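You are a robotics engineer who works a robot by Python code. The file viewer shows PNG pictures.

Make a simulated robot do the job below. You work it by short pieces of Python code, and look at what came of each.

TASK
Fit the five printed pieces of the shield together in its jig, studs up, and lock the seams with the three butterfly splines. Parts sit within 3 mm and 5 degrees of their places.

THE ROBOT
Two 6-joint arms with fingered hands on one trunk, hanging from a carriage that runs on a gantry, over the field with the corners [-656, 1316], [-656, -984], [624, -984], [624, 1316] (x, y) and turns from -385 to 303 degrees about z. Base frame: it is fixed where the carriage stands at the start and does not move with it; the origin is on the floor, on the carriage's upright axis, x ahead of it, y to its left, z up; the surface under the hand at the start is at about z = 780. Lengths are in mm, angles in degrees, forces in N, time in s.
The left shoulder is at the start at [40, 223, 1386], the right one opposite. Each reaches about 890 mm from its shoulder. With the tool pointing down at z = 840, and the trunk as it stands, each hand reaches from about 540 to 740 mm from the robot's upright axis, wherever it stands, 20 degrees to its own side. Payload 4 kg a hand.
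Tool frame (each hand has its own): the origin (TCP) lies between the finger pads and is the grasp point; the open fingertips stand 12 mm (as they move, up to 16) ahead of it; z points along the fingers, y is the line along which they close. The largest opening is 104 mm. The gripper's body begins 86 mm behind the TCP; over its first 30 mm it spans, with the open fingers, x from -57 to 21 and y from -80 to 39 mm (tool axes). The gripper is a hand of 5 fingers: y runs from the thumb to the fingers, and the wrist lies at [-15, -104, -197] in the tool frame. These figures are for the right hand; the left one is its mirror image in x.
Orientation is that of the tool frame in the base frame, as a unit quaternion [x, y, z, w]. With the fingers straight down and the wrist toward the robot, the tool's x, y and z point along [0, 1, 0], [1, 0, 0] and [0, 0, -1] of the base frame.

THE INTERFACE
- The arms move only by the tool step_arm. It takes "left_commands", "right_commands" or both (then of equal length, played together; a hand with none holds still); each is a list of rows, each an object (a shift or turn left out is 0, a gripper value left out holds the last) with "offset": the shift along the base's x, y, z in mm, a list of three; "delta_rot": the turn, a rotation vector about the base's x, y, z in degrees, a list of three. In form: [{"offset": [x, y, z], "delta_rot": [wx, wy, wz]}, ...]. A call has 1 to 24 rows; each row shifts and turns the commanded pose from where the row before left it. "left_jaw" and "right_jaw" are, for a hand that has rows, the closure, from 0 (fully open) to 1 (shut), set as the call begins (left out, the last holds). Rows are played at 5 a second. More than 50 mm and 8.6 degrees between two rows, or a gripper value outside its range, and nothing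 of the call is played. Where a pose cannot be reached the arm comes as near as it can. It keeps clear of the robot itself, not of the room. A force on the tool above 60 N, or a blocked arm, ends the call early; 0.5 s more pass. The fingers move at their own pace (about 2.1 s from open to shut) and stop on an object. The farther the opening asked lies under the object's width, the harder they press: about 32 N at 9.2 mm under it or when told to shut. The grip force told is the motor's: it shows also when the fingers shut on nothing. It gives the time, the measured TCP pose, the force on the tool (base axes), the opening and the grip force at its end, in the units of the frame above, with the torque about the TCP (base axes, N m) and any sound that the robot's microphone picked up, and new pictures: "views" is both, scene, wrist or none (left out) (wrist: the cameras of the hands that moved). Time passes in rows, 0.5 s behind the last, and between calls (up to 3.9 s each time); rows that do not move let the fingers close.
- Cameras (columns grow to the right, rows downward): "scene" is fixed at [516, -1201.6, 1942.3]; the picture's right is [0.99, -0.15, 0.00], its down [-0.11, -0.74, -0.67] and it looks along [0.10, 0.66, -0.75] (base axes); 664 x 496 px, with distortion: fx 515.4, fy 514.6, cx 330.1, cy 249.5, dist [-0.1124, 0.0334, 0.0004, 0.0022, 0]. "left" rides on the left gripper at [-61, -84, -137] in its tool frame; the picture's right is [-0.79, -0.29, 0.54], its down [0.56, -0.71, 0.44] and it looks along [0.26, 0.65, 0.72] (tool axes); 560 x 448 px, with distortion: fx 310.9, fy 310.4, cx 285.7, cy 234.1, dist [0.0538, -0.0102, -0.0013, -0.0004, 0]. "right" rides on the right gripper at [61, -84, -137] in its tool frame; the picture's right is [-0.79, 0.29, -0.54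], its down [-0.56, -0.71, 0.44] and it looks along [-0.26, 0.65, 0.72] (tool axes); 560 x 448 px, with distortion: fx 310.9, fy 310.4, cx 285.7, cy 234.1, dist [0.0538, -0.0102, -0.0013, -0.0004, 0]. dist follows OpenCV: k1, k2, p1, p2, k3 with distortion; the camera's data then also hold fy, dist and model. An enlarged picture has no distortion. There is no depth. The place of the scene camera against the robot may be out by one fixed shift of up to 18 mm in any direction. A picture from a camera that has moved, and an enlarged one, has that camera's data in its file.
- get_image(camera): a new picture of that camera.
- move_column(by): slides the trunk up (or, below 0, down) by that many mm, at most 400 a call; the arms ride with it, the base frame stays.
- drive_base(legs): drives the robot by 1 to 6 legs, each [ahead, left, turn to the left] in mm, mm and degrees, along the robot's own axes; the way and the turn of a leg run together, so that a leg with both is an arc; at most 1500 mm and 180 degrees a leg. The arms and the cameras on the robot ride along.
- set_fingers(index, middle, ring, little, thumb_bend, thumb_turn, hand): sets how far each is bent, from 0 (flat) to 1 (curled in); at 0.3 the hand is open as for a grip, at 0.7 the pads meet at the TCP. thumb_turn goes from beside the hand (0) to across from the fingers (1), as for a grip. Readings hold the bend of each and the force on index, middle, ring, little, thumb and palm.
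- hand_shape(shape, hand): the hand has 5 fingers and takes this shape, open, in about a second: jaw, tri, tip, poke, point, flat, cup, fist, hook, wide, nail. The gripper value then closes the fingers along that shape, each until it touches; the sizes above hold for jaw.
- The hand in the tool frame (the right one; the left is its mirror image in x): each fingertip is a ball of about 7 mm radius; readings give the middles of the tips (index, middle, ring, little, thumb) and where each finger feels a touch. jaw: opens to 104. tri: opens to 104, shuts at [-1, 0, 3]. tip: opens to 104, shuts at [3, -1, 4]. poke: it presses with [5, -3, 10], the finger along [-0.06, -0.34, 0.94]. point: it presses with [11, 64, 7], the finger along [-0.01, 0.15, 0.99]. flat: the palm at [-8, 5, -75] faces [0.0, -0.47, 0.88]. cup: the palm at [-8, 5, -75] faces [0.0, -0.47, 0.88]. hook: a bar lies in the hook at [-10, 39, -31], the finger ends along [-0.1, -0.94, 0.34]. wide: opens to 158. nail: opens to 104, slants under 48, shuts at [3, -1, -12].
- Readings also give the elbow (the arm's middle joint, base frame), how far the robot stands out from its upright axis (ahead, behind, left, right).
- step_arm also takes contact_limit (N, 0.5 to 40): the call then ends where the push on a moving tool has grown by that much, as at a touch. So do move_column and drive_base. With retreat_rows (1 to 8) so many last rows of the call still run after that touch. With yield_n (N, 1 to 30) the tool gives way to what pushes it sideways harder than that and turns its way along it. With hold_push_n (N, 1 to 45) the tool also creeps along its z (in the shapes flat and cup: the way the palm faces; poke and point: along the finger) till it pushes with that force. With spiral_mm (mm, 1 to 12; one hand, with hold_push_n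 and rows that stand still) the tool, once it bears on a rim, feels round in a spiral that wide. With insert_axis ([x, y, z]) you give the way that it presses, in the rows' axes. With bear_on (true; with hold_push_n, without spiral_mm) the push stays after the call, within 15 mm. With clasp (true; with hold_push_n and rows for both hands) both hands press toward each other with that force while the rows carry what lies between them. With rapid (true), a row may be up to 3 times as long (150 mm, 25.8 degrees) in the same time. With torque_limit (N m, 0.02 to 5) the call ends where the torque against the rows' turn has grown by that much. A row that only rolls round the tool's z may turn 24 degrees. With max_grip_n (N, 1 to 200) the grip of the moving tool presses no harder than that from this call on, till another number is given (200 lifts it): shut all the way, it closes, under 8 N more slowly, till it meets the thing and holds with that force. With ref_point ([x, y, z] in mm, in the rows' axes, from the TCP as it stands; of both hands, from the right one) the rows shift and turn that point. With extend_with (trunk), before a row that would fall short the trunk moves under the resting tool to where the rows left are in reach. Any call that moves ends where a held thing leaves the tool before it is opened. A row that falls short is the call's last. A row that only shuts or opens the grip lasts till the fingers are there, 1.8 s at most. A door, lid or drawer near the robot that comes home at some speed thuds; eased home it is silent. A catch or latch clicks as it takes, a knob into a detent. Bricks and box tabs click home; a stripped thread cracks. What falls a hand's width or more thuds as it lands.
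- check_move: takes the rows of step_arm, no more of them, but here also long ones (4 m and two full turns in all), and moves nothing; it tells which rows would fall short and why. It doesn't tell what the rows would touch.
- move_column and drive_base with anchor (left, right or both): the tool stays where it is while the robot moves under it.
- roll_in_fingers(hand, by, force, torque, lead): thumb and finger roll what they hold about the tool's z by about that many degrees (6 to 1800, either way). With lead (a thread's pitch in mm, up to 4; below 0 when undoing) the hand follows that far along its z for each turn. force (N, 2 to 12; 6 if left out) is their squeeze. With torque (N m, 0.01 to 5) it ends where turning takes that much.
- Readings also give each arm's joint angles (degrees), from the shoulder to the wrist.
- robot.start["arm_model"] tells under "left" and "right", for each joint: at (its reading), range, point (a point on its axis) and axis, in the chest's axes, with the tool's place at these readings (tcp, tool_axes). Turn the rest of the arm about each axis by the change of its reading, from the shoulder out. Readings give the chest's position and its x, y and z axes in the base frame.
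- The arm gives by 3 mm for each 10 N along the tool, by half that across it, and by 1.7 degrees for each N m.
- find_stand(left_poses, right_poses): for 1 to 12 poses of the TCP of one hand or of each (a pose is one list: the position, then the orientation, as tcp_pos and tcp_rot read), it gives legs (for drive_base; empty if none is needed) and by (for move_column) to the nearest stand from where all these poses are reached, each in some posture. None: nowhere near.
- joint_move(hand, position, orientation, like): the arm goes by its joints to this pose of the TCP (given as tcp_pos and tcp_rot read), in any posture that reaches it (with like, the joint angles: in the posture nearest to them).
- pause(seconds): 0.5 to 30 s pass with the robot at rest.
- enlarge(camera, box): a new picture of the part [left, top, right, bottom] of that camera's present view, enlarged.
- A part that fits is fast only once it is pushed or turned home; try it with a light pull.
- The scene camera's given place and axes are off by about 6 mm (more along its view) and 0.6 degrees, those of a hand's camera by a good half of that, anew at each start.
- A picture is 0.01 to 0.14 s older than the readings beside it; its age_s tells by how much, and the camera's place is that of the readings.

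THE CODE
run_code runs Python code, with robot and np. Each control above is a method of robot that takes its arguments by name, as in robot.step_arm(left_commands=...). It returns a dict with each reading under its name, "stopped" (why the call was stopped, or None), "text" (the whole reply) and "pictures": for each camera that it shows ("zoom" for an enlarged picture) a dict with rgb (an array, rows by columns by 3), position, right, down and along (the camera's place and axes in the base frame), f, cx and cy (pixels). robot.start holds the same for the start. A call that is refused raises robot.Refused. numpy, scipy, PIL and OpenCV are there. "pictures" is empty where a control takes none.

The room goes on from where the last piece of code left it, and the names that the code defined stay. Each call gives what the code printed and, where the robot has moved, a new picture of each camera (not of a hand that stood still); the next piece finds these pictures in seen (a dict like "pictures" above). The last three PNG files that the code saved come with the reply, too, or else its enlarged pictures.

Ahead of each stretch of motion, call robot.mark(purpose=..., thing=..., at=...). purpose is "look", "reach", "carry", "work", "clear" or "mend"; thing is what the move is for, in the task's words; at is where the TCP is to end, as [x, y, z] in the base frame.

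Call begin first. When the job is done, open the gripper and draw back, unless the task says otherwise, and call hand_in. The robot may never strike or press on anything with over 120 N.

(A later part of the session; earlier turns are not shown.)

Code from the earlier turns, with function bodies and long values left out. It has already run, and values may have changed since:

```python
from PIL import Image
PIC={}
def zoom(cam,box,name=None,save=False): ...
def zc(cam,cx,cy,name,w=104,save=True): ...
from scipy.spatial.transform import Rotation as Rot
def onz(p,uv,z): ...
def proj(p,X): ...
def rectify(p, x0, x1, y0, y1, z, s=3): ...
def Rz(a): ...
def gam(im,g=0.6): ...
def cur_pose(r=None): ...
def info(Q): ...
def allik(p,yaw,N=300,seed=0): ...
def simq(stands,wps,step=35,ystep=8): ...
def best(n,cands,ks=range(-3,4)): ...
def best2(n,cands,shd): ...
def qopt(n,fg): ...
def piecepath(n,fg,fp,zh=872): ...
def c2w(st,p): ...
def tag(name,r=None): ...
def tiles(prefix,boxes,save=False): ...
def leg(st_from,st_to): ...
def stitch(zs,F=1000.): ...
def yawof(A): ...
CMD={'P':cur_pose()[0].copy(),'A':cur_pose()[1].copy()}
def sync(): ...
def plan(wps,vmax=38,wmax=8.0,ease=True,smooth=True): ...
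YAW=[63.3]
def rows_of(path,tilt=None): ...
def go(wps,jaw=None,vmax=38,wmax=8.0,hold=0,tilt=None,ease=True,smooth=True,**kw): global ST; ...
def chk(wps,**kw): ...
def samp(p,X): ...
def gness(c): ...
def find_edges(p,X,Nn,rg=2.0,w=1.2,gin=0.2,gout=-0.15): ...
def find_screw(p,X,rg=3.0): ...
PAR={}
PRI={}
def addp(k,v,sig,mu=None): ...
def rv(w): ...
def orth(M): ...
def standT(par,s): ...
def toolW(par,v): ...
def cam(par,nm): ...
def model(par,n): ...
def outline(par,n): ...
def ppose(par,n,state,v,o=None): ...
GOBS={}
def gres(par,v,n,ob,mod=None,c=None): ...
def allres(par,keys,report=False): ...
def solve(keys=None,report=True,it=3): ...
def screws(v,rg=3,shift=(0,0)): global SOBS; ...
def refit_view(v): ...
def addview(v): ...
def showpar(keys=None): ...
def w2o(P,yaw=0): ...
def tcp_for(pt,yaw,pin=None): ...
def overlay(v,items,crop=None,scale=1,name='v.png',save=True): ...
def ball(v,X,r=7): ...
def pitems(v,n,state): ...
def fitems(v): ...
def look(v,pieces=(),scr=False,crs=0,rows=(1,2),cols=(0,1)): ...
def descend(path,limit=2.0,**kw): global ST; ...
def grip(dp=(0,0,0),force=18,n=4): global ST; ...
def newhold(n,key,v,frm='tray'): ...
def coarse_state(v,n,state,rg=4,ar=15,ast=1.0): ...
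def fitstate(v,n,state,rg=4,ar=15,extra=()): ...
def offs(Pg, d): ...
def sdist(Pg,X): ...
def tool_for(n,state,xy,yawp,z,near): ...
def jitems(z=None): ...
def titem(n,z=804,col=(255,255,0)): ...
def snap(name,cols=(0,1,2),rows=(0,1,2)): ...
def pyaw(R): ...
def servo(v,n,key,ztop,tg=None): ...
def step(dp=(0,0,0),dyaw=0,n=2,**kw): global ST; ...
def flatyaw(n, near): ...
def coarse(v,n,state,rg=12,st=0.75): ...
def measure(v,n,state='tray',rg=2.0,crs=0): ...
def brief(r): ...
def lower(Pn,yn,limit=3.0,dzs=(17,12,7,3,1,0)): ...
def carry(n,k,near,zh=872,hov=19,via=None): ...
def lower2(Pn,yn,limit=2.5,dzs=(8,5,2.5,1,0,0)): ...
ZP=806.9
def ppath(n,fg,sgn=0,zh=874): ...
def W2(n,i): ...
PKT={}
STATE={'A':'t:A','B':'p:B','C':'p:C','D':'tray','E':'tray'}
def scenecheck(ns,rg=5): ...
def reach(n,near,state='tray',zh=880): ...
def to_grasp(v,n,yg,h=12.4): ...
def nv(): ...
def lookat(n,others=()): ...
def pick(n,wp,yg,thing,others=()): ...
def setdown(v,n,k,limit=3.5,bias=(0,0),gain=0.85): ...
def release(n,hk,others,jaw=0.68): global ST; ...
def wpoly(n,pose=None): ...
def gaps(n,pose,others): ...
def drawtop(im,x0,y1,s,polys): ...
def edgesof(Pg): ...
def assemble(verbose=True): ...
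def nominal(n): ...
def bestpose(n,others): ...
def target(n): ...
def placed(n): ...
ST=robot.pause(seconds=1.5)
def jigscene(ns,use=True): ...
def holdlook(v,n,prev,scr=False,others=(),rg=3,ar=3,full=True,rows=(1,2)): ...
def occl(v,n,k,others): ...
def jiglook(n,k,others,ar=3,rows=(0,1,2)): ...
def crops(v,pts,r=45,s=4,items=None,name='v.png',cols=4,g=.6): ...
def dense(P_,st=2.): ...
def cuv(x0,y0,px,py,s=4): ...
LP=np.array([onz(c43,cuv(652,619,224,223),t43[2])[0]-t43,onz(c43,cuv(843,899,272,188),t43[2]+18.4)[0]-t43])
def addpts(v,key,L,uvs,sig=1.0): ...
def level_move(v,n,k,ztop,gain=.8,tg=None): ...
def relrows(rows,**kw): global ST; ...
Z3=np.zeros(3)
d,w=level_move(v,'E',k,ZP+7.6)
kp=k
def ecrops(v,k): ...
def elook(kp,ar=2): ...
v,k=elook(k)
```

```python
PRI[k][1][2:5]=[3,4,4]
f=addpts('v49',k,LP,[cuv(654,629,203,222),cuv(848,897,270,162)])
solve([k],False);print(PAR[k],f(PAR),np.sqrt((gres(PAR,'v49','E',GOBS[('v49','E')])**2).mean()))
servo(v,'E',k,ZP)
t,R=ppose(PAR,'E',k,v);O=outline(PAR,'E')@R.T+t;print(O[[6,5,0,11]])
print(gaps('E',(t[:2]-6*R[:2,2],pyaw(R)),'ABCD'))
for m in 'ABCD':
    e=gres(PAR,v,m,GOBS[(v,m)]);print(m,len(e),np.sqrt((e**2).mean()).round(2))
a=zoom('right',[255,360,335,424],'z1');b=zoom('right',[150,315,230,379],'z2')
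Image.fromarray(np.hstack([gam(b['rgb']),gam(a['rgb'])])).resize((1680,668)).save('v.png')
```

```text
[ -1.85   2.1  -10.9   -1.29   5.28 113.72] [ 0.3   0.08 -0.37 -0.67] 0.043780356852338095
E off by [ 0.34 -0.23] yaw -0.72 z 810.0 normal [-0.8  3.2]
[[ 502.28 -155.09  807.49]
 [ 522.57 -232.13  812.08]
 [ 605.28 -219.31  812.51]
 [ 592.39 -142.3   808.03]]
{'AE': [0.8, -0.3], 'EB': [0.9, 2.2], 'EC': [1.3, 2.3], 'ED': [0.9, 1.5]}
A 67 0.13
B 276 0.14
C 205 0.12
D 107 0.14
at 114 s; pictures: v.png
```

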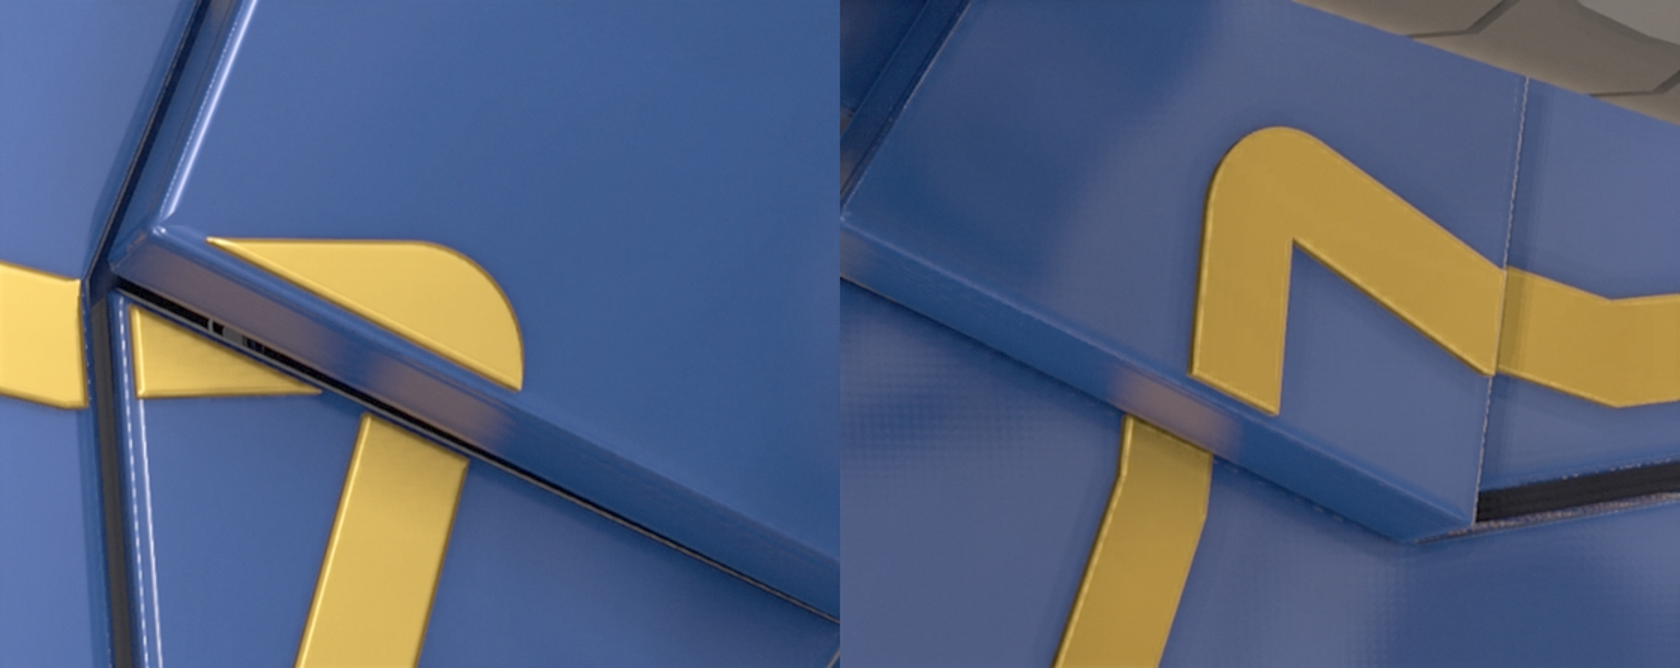

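```python
robot.mark(purpose='mend',thing='centre piece of the shield',at=[557,-185,817.5])
relrows([([-0.1,0.2,0.4],[0,0,.5]),([-0.1,0.3,0],[0,0,.5]),(Z3,Z3)]+[([0,0,-1],Z3)]*7,contact_limit=5)
v,k=elook(k)
overlay(v,[],crop=(350,450,1350,1440),name='w.png');
```

```text
t 117.0 P [ 559.1 -183.6  818.2] yaw 97.44 tilt 2.15 F [-1.1, -0.8, 1.5] w 9.3 gf 14.1 stop stopped in row 10 (right hand): the force on the tool changed by as much as was asked; the commanded pose now lies on the row's line, as far along as the tool got chestz 1386.0
v50 cam-tcp [-0.4   0.8  -0.57] [0.03 0.01 0.14]
[(2, [0.2, 0.8]), (3, [0.3, 0.8]), (11, [0.2, 1.1])]
coarse h:E50 (np.float64(77.34673129735071), np.float64(0.0), array([-2., -2.,  0.]))
h:E50 [ -2.72   2.14 -11.94  -1.15   3.43 113.78] 85 rms 0.06
E off by [0.97 0.04] yaw 0.16 z 805.5 normal [-0.38  1.23]
at 117 s; pictures: scene, right, v.png, w.png
```

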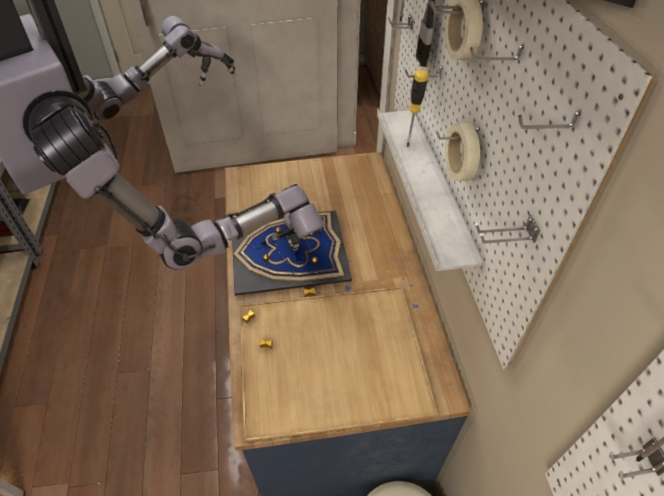

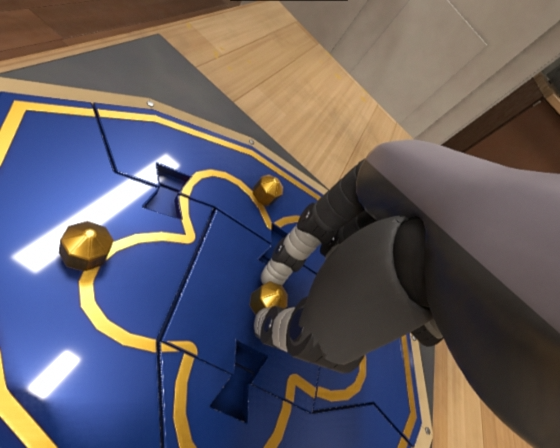

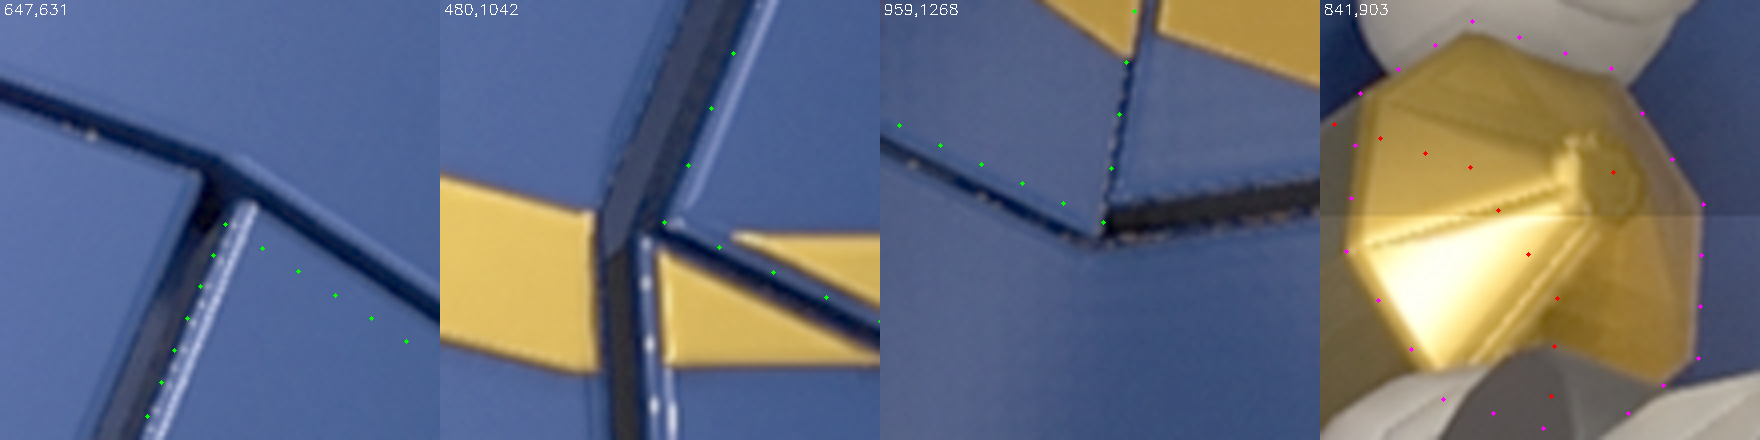

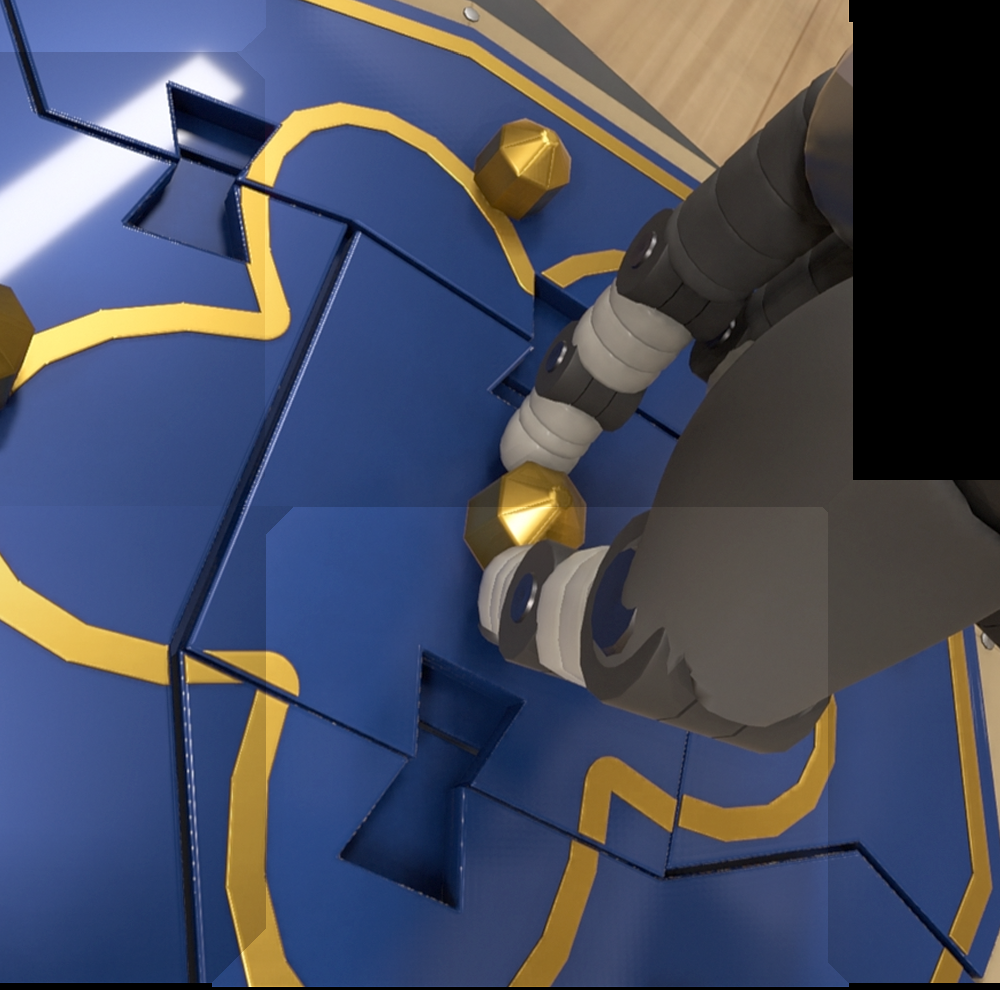

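```python
robot.mark(purpose='carry',thing='centre piece of the shield',at=[557,-185,817.5])
step((-0.7,0,0),0,2,right_jaw=1.0,max_grip_n=5)
def elook2(kp):
    v=nv();look(v,[(m,STATE[m]) for m in 'ABCD'],scr=True,rows=(0,1,2));solve(['v:'+v],False)
    for m in 'ABCD': measure(v,m,STATE[m],1.2)
    solve(['v:'+v],False);fitstate(v,'E','p:E',2,2);placed('E');print('target off',PAR['p:E'][:2]-target('E')[0],(PAR['p:E'][5]-target('E')[1]+180)%360-180)
    return v
xy,yp=target('E');addp('p:E',np.r_[xy,806.8,0,0,yp],[5,5,.15,.05,.05,5]);STATE['E']='p:E'
v=elook2(k);print(gaps('E',(PAR['p:E'][:2],PAR['p:E'][5]),'ABCD'))
im,_=rectify(cam(PAR,v),455,625,-255,-120,806.8,8)
Image.fromarray(gam(im,.6)).save('v.png')
```

```text
t 118.0 P [ 557.6 -183.7  818.1] yaw 97.44 tilt 2.15 F [0.0, 0.4, 0.3] w 11.1 gf 5.4 stop None chestz 1386.0
v51 cam-tcp [ 0.74 -1.32 -0.1 ] [0.02 0.03 0.04]
[(2, [0.3, -0.2]), (3, [0.3, -0.2])]
coarse p:E (np.float64(69.81077961917312), np.float64(-1.0), array([-1.,  0.,  0.]))
p:E [ 555.25 -186.14  806.71    0.      0.01  210.42] 85 rms 0.06
E placed off [-0.92  0.14] yaw -1.01 z 806.7 tilt [0.   0.01]
target off [-0.41  0.12] -0.7696743007017233
{'AE': [1.7, 0.5], 'EB': [0.0, 1.4], 'EC': [0.7, 1.7], 'ED': [1.6, 2.2]}
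at 118 s; pictures: scene, v.png
```

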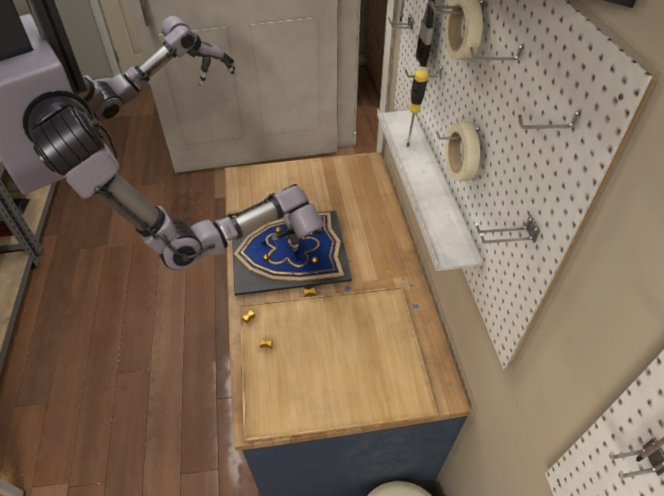

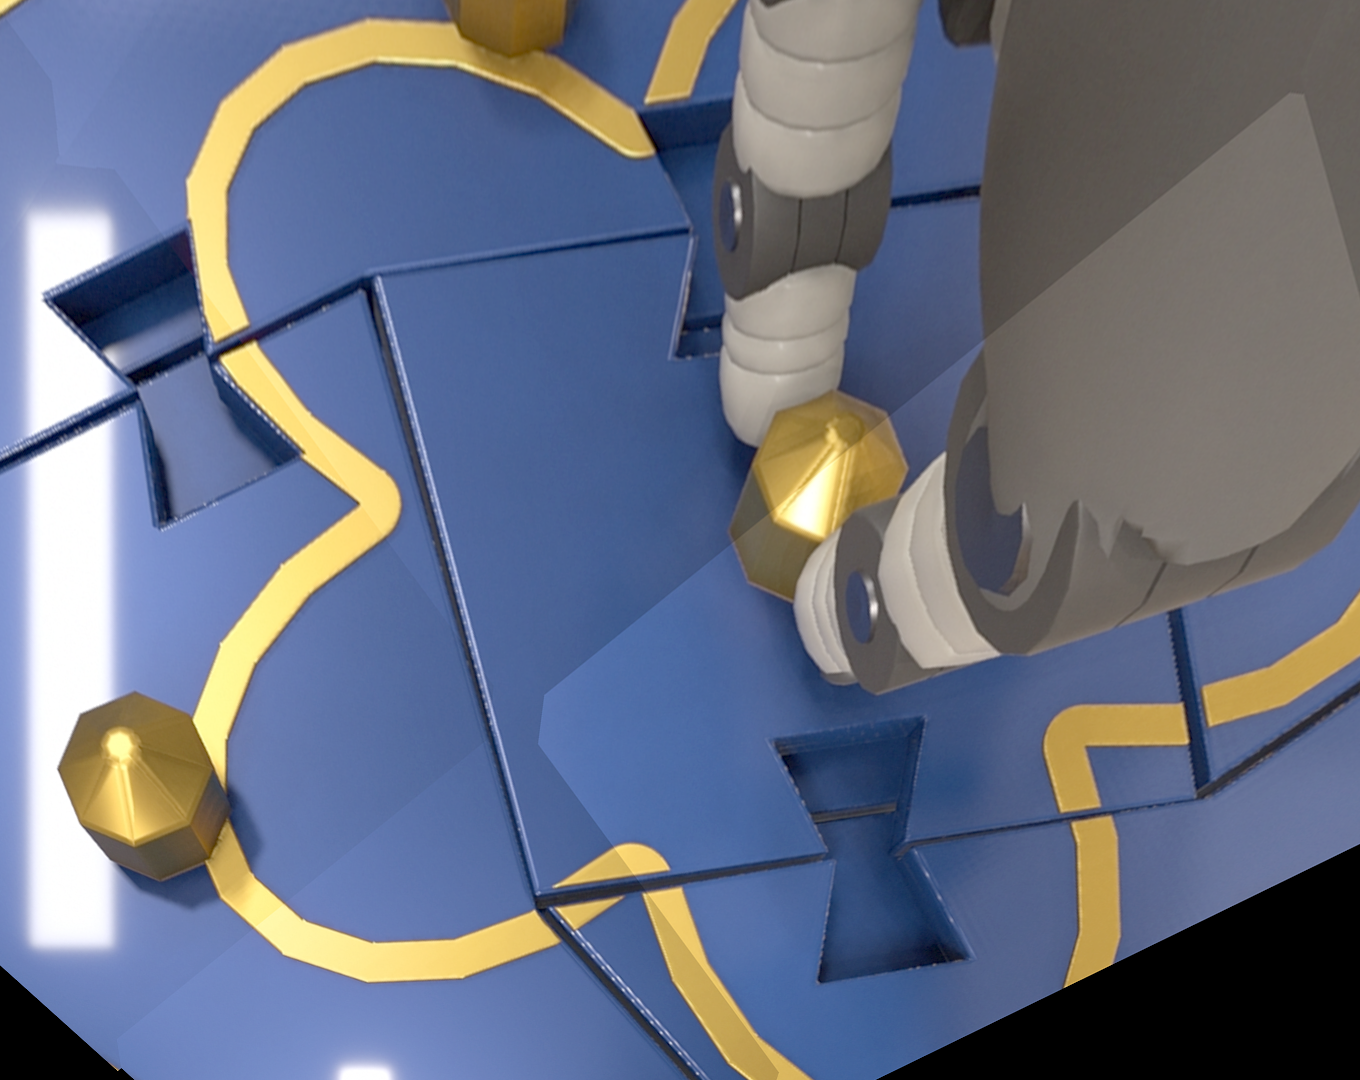

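```python
GOBS.pop((v,'E'))
step((0.25,0,0),1.15,2)
v=elook2(k);print(gaps('E',(PAR['p:E'][:2],PAR['p:E'][5]),'ABCD'))
im,_=rectify(cam(PAR,v),500,625,-255,-130,806.8,8)
Image.fromarray(gam(im,.6)).save('v.png')
```

```text
t 118.7 P [ 557.5 -183.6  818.4] yaw 98.82 tilt 2.05 F [0.9, 0.4, 0.0] w 10.4 gf 4.8 stop None chestz 1386.0
v52 cam-tcp [ 0.53 -0.78 -0.48] [ 0.11  0.15 -0.04]
[(2, [0.2, -0.3]), (3, [0.3, -0.2]), (11, [-0.1, -0.5])]
coarse p:E (np.float64(71.00077619586452), np.float64(0.0), array([0., 0., 0.]))
p:E [ 555.22 -186.14  806.71    0.      0.01  210.43] 85 rms 0.05
E placed off [-0.94  0.14] yaw -1.00 z 806.7 tilt [0.   0.01]
target off [-0.44  0.12] -0.7613565722484452
{'AE': [1.7, 0.5], 'EB': [0.0, 1.4], 'EC': [0.6, 1.7], 'ED': [1.6, 2.2]}
at 119 s; pictures: scene, v.png
```

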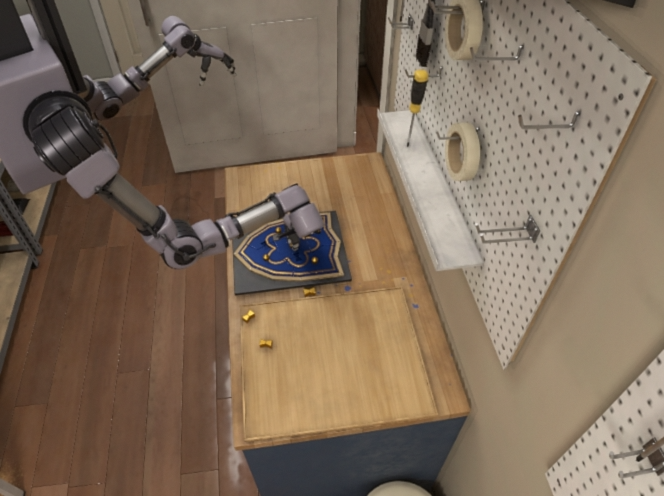

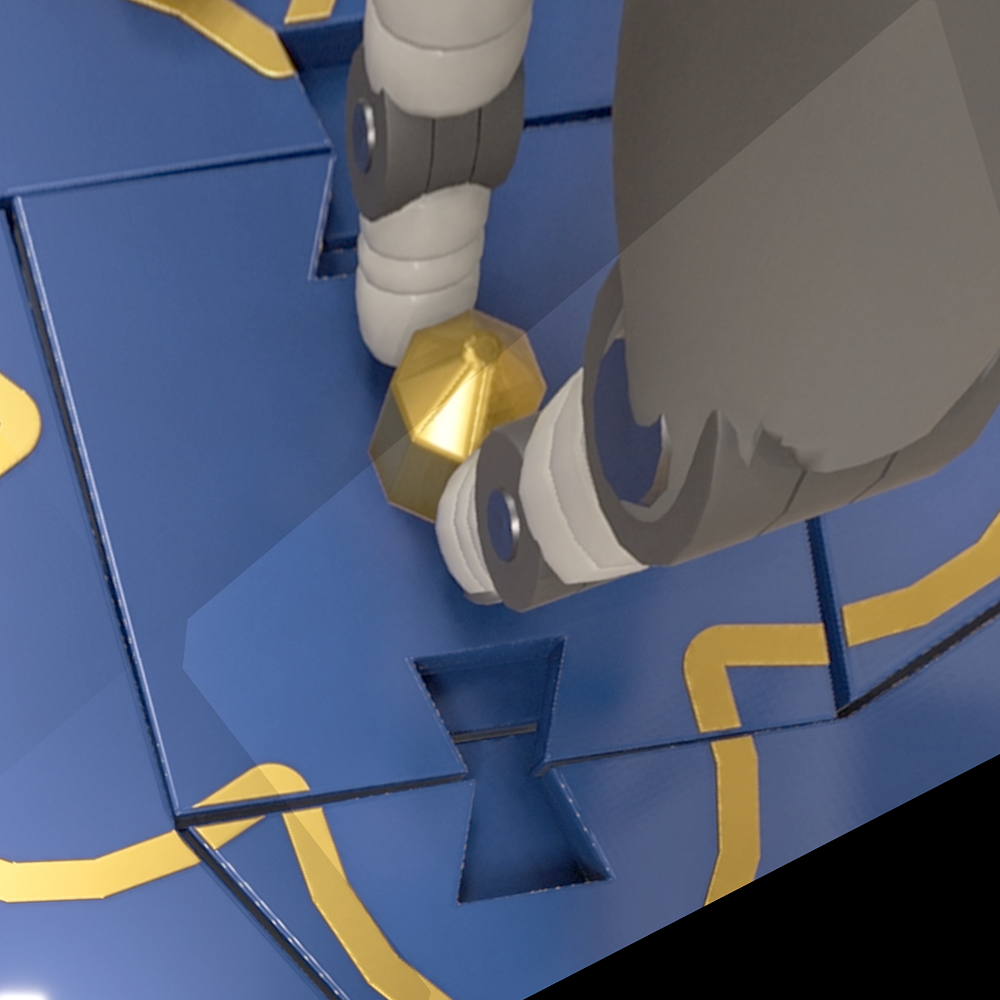

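```python
GOBS.pop((v,'E'))
step((0.3,0,0),1.6,2)
v=elook2(k);print(gaps('E',(PAR['p:E'][:2],PAR['p:E'][5]),'ABCD'))
im,_=rectify(cam(PAR,v),500,625,-255,-130,806.8,8)
Image.fromarray(gam(im,.6)).save('v.png')
```

```text
t 119.4 P [ 557.6 -183.6  818.4] yaw 100.31 tilt 2.20 F [-0.2, 0.2, -0.1] w 10.4 gf 5.4 stop None chestz 1386.0
v53 cam-tcp [ 0.75 -0.43  0.74] [-0.11 -0.07  0.03]
[(2, [0.1, 0.6]), (3, [-0.0, 0.5]), (11, [0.6, 0.4])]
coarse p:E (np.float64(71.79080374954958), np.float64(0.0), array([0., 0., 0.]))
p:E [ 555.2  -186.29  806.72    0.      0.01  210.67] 85 rms 0.05
E placed off [-0.97 -0.02] yaw -0.75 z 806.7 tilt [0.   0.01]
target off [-0.46 -0.03] -0.5150605740374488
{'AE': [1.4, 0.5], 'EB': [0.4, 1.4], 'EC': [0.7, 1.4], 'ED': [1.8, 2.1]}
at 119 s; pictures: scene, v.png
```

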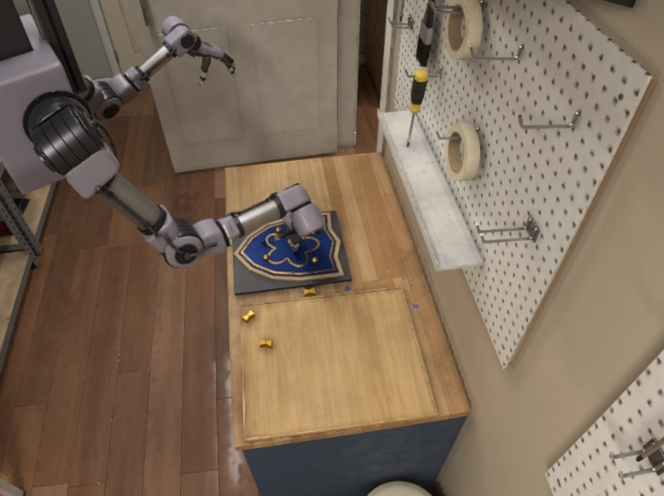

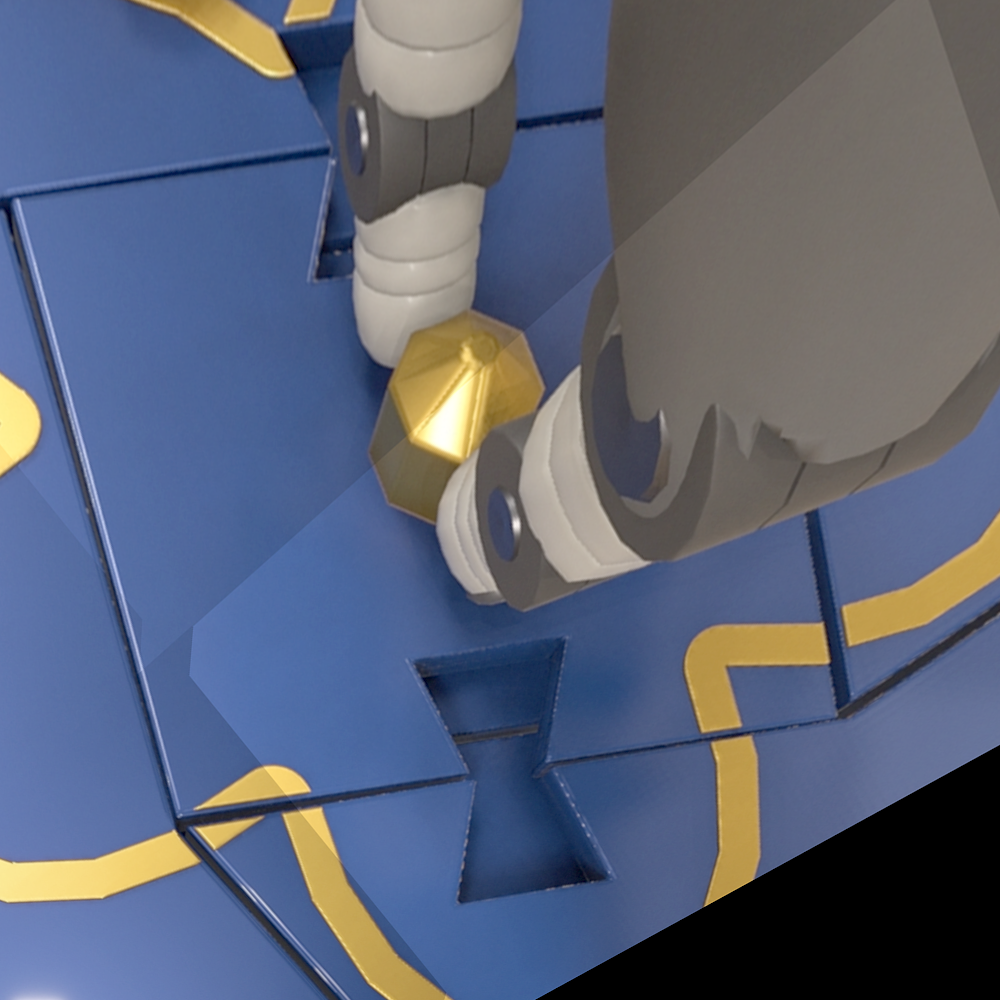

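```python
GOBS.pop((v,'E'))
step((0.55,0.15,0),0.8,2)
v=elook2(k);print(gaps('E',(PAR['p:E'][:2],PAR['p:E'][5]),'ABCD'))
def stagger():
    W=lambda n,i:wpoly(n)[i]
    PK={'BC':(W('B',[6,7,8,9]),W('C',[6,7,8,9])),'BE':(W('B',[11,12,13,14]),W('E',[7,8,9,10])),'AE':(W('A',[5,6,7,8]),W('E',[1,2,3,4]))}
    for key,(a,b) in PK.items():
        s=(a[0]-a[3]);s/=np.linalg.norm(s);print(key,'stagger %.2f'%((a.mean(0)-b.mean(0))@s),end='; ')
    print()
stagger()
im,_=rectify(cam(PAR,v),500,625,-255,-130,806.8,8)
Image.fromarray(gam(im,.6)).save('v.png')
```

```text
t 120.1 P [ 559.  -184.9  818.8] yaw 101.35 tilt 2.15 F [0.6, 0.7, 0.1] w 10.4 gf 5.0 stop None chestz 1386.0
v54 cam-tcp [-0.87  0.5  -0.82] [0.07 0.06 0.05]
[(2, [-0.2, -0.3]), (3, [-0.1, -0.6]), (11, [0.2, -0.2])]
coarse p:E (np.float64(75.64989912011333), np.float64(0.0), array([2., 0., 0.]))
p:E [ 556.08 -186.53  806.72    0.      0.01  211.2 ] 85 rms 0.05
E placed off [-0.08 -0.25] yaw -0.23 z 806.7 tilt [0.   0.01]
target off [ 0.42 -0.27] 0.010819684038551713
{'AE': [0.6, 0.6], 'EB': [1.2, 1.3], 'EC': [1.9, 1.8], 'ED': [1.3, 0.9]}
BC stagger -0.48; BE stagger -1.28; AE stagger 0.40;
at 120 s; pictures: scene, v.png
```

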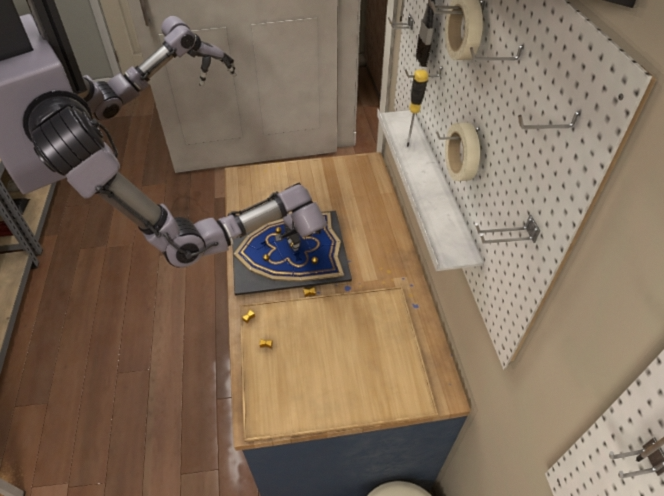

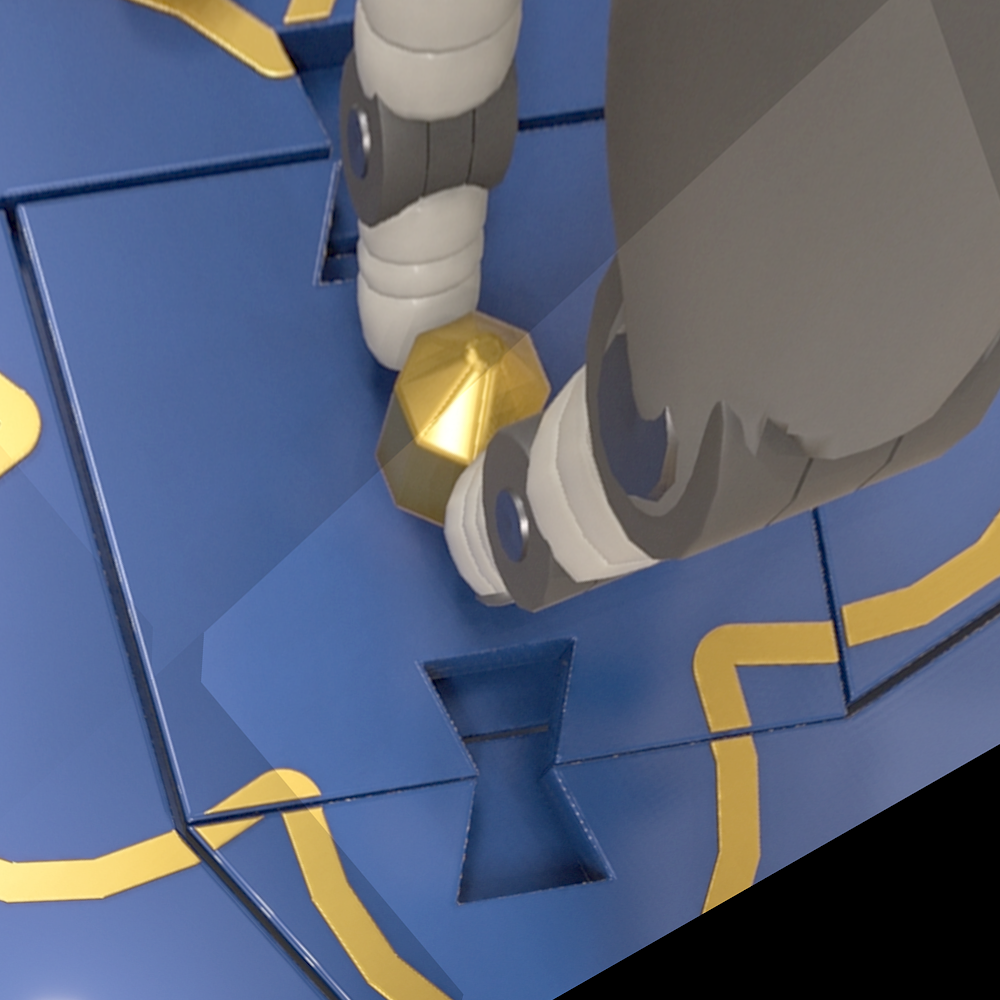

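```python
GOBS.pop((v,'E'))
robot.mark(purpose='clear',thing='centre piece of the shield',at=[float(a) for a in CMD['P']+[0,0,30]])
relrows([([-0.25,0,0],Z3),(Z3,Z3),([0,0,2],Z3),([0,0,6],Z3),([0,0,10],Z3),([0,0,10],Z3)],right_jaw=0.6)
v=elook2(k);print(gaps('E',(PAR['p:E'][:2],PAR['p:E'][5]),'ABCD'));stagger()
im,_=rectify(cam(PAR,v),455,625,-255,-120,806.8,8)
Image.fromarray(gam(im,.6)).save('v.png')
```

```text
t 122.9 P [ 558.9 -185.6  846. ] yaw 101.35 tilt 2.15 F [-0.2, -0.8, -0.1] w 39.6 gf 0.0 stop None chestz 1386.0
v55 cam-tcp [-1.32 -0.05  0.4 ] [-0.    0.01 -0.08]
[(2, [1.1, -1.2]), (3, [1.3, -1.0]), (11, [0.4, -1.1])]
coarse p:E (np.float64(77.42965431498422), np.float64(0.0), array([0., 0., 0.]))
p:E [ 556.29 -186.48  806.71    0.01   -0.    211.25] 97 rms 0.07
E placed off [ 0.12 -0.21] yaw -0.18 z 806.7 tilt [ 0.01 -0.  ]
target off [ 0.63 -0.23] 0.06191615094263625
{'AE': [0.6, 0.6], 'EB': [1.2, 1.3], 'EC': [2.1, 2.0], 'ED': [1.2, 0.7]}
BC stagger -0.48; BE stagger -1.10; AE stagger 0.64;
at 123 s; pictures: scene, right, v.png
```

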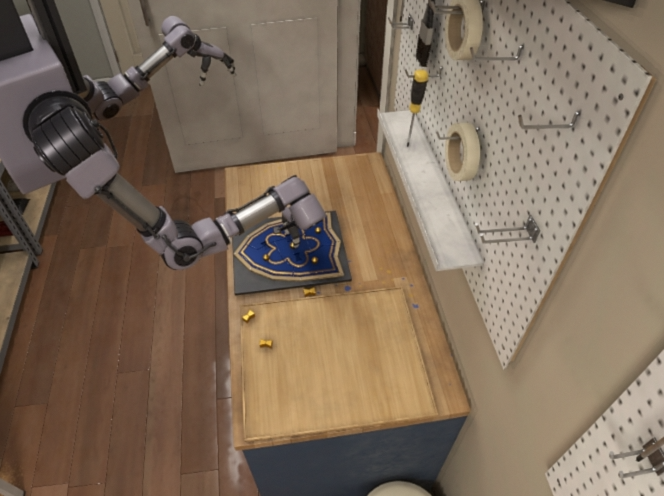

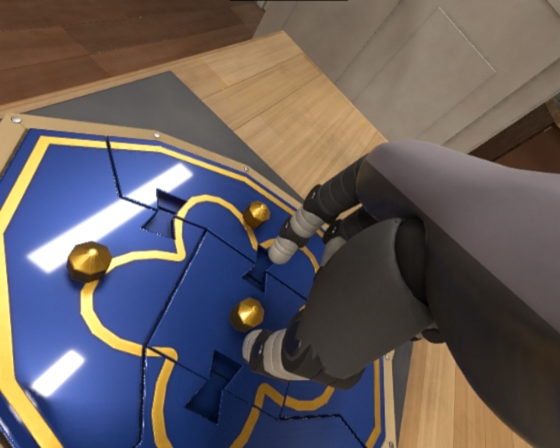

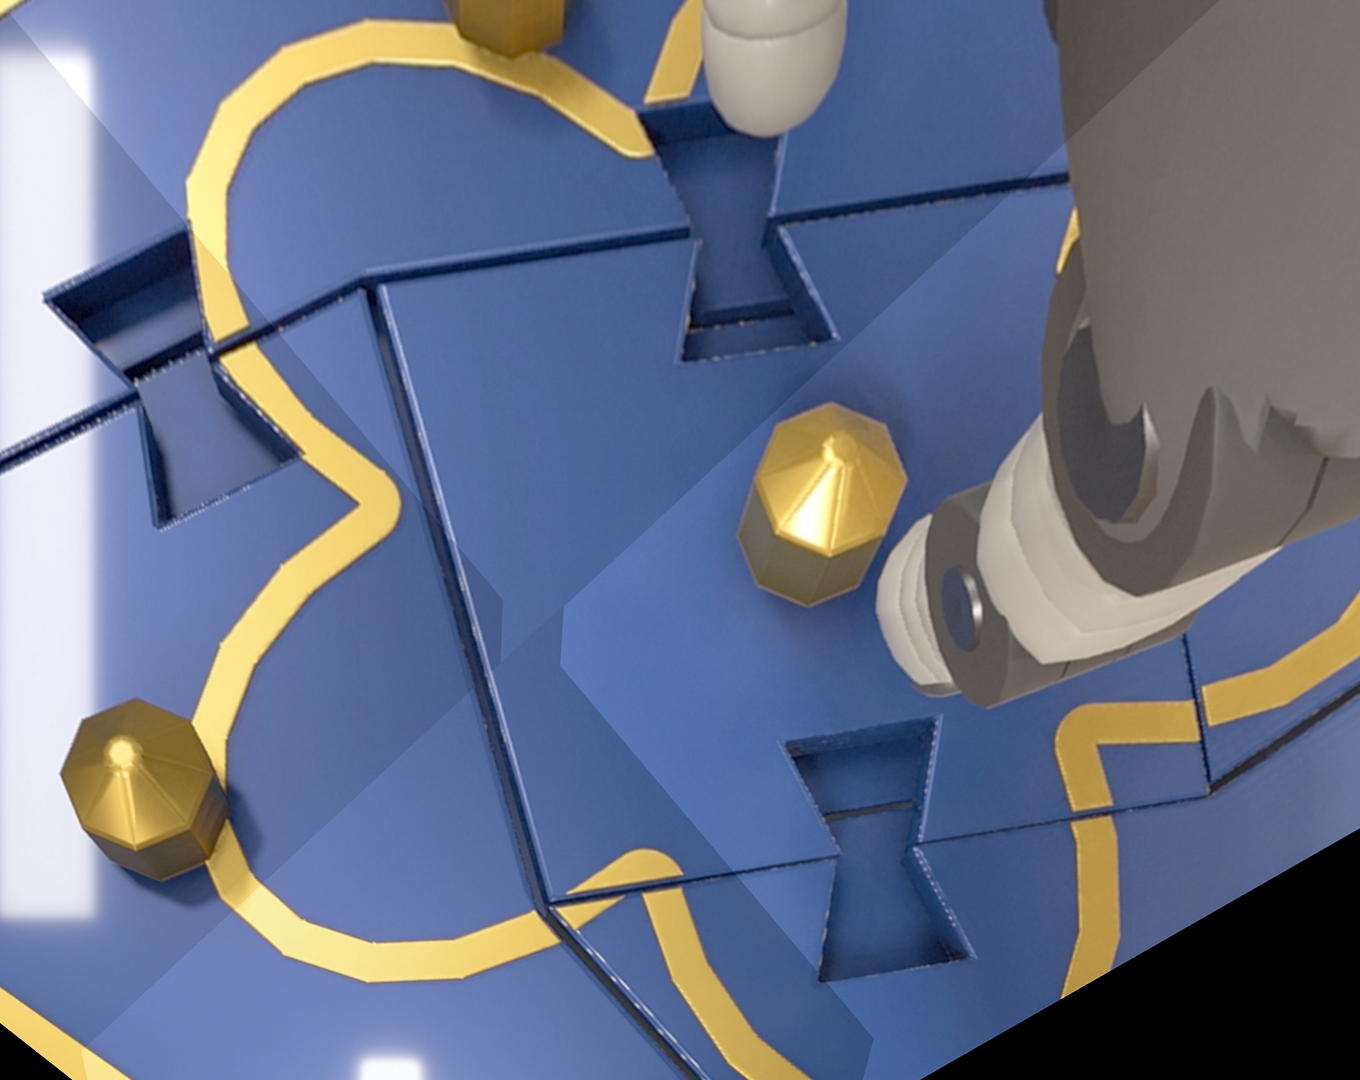

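```python
solve(report=False,it=2);JIG,TL=assemble(False)
zc('scene',262,325,'sP1',save=False);zc('scene',310,292,'sP3',save=False)
ZS=807.5
rows_=[]
for p,z,vs in [((413,-410),ZS,['sP1','rS']),((451,-498),ZS,['sP1','rS','v31']),((582,-349),ZS-8,['sP3','v1','r0_1'])]:
    ims=[]
    for nm in vs:
        if nm in ('rS','r0_1'):
            c=cam(PAR,'v0');c.update(f=PIC[nm]['f'],cx=PIC[nm]['cx'],cy=PIC[nm]['cy'],rgb=PIC[nm]['rgb'])
        else: c=cam(PAR,nm)
        im,_=rectify(c,p[0]-25,p[0]+25,p[1]-25,p[1]+25,z,10);ims.append(im)
    while len(ims)<3: ims.append(ims[0]*0)
    rows_.append(np.hstack(ims))
Image.fromarray(np.vstack(rows_)).save('v.png')
```

```text
at 123 s; pictures: v.png
```

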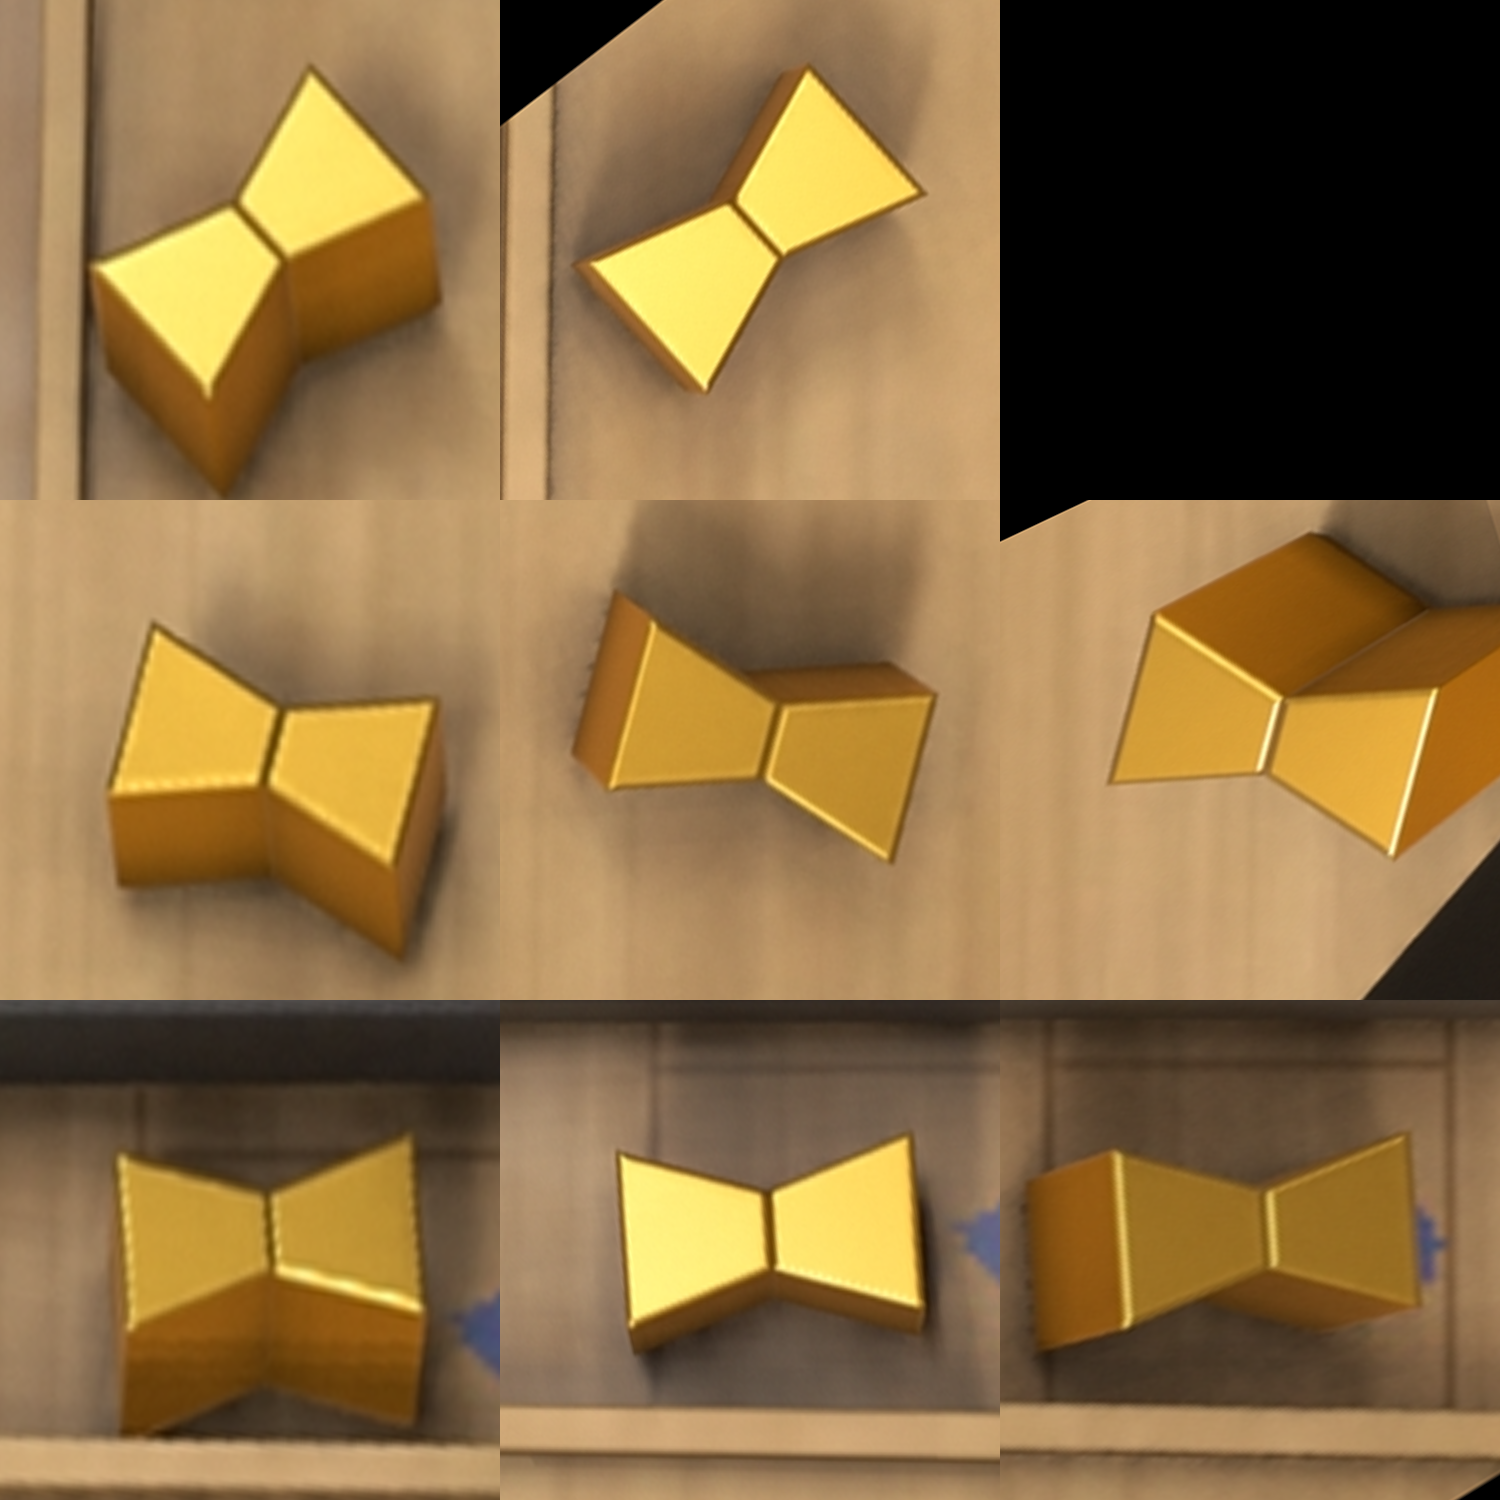

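```python
def rp(p,z,pts): pts=np.array(pts,float);return np.c_[p[0]-25+pts[:,0]/10,p[1]+25-pts[:,1]/10,np.full(len(pts),z)]
SC={1:(rp((413,-410),807.5,[(310,63),(431,200),(210,401),(89,267)]),807.),2:(rp((451,-498),807.5,[(153,121),(109,293),(393,368),(439,198)]),807.),3:(rp((582,-349),799.5,[(118,152),(129,332),(426,312),(413,133)]),799.)}
SPL={}
for i,(X,z) in SC.items():
    nm='sP3' if i==3 else 'sP1';c=cam(PAR,nm);X=onz(c,proj(c,X),z);d=X[:2].mean(0)-X[2:].mean(0)
    SPL[i]=(X.mean(0),(np.degrees(np.arctan2(d[1],d[0]))+90)%180-90);print(i,SPL[i],np.linalg.norm(d),np.linalg.norm(X[0]-X[1]),np.linalg.norm(X[2]-X[3]))
# pockets from the rectified hand picture (x0=455,y1=-120, 8 px/mm): end corners and necks
def pp(pts): pts=np.array(pts,float);return np.c_[455+pts[:,0]/8,-120-pts[:,1]/8]
PKP={'BC':pp([(43,297),(190,228),(214,353),(302,457),(160,530),(137,391)]),'AE':pp([(781,742),(941,714),(918,846),(975,958),(819,982),(835,856)]),'BE':pp([(636,110),(790,88),(774,218),(841,341),(680,363),(692,233)])}
for key,X in PKP.items():
    d=X[[0,1]].mean(0)-X[[3,4]].mean(0);PKT[key]=(X.mean(0),np.degrees(np.arctan2(d[1],d[0]))%180)
    print(key,PKT[key],'len %.1f'%np.linalg.norm(d),np.linalg.norm(X[0]-X[1]).round(1),np.linalg.norm(X[3]-X[4]).round(1),np.linalg.norm(X[2]-X[5]).round(1))
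cs=np.array([[23.1,-203.8,25.9,1386]]+[[bx,by,h,1386] for bx in range(-40,141,20) for by in range(-240,61,20) for h in (-5,0,5,10,15,20,26)],float)
def spath(i,key,mode,fg0,r0):
    p,ax=SPL[i];t,at=PKT[key];off=(90-20) if mode=='waist' else -11
    fg=ax+off+fg0;fp=fg+at-ax+r0
    return [([*p[:2],860],fg),([*p[:2],p[2]],fg),([*p[:2],858],fg),([*t,862],fp),([*t,818],fp)],fg,fp
RS={}
for i,key,mode,fg0,r0 in [(3,'BC','ends',0,0),(3,'BC','ends',0,-180),(1,'AE','waist',-180,0),(1,'BE','waist',-180,0),(1,'AE','waist',0,-180),(1,'BE','waist',0,-180),(2,'AE','waist',0,-180),(2,'BE','waist',0,-180),(2,'AE','waist',0,0),(2,'BE','waist',0,0),(1,'AE','waist',0,0)]:
    w,fg,fp=spath(i,key,mode,fg0,r0);q=simq(cs,w,45,10);RS[(i,key,round(fg),round(fp))]=q;print((i,key,round(fg),round(fp)),'here %.2f'%q[0],'n ok',(q>1).sum())
ks=list(RS)
g3=np.maximum(RS[ks[0]],RS[ks[1]]);tot=np.minimum(g3,np.maximum(np.minimum(np.maximum(RS[ks[2]],RS[ks[4]]),RS[ks[7]]),np.minimum(np.maximum(RS[ks[3]],RS[ks[5]]),RS[ks[6]])))
cost=np.linalg.norm(cs[:,:2]-cs[0,:2],axis=1)+5*np.abs(cs[:,2]-25.9)
for j in [j for j in np.argsort(cost) if tot[j]>1.15][:8]: print(cs[j],tot[j].round(2),[RS[k_][j].round(1).item() for k_ in ks[:8]])
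```

```text
1 (array([ 413.95, -407.92,  807.  ]), np.float64(42.498704936652416)) 29.98786801400803 18.28653552582809 18.06267269939875
2 (array([ 453.32, -497.19,  807.  ]), np.float64(-14.931417178137224)) 29.50905612907062 17.76177239739133 17.61919613960564
3 (array([ 584.18, -346.85,  799.  ]), np.float64(3.7691067465850097)) 29.67726763687633 18.04154710394325 17.95507374736527
BC (array([ 476.79, -167.  ]), np.float64(116.3662808400265)) len 32.2 20.3 20.0 10.7
AE (array([ 564.77, -226.21]), np.float64(98.46128814257136)) len 30.6 20.3 19.7 10.5
BE (array([ 546.94, -148.19]), np.float64(100.63332805468407)) len 32.2 19.4 20.3 10.4
(3, 'BC', -7, 105) here 1.76 n ok 538
(3, 'BC', -7, -75) here -0.47 n ok 51
(1, 'AE', -68, -12) here 0.19 n ok 388
(1, 'BE', -68, -9) here -0.37 n ok 150
(1, 'AE', 112, -12) here 0.09 n ok 223
(1, 'BE', 112, -9) here -0.72 n ok 71
(2, 'AE', 55, -12) here 0.09 n ok 24
(2, 'BE', 55, -9) here -0.98 n ok 2
(2, 'AE', 55, 168) here 0.00 n ok 0
(2, 'BE', 55, 171) here 0.00 n ok 0
(1, 'AE', 112, 168) here 0.00 n ok 0
at 123 s; pictures: none, as the robot has not moved
```

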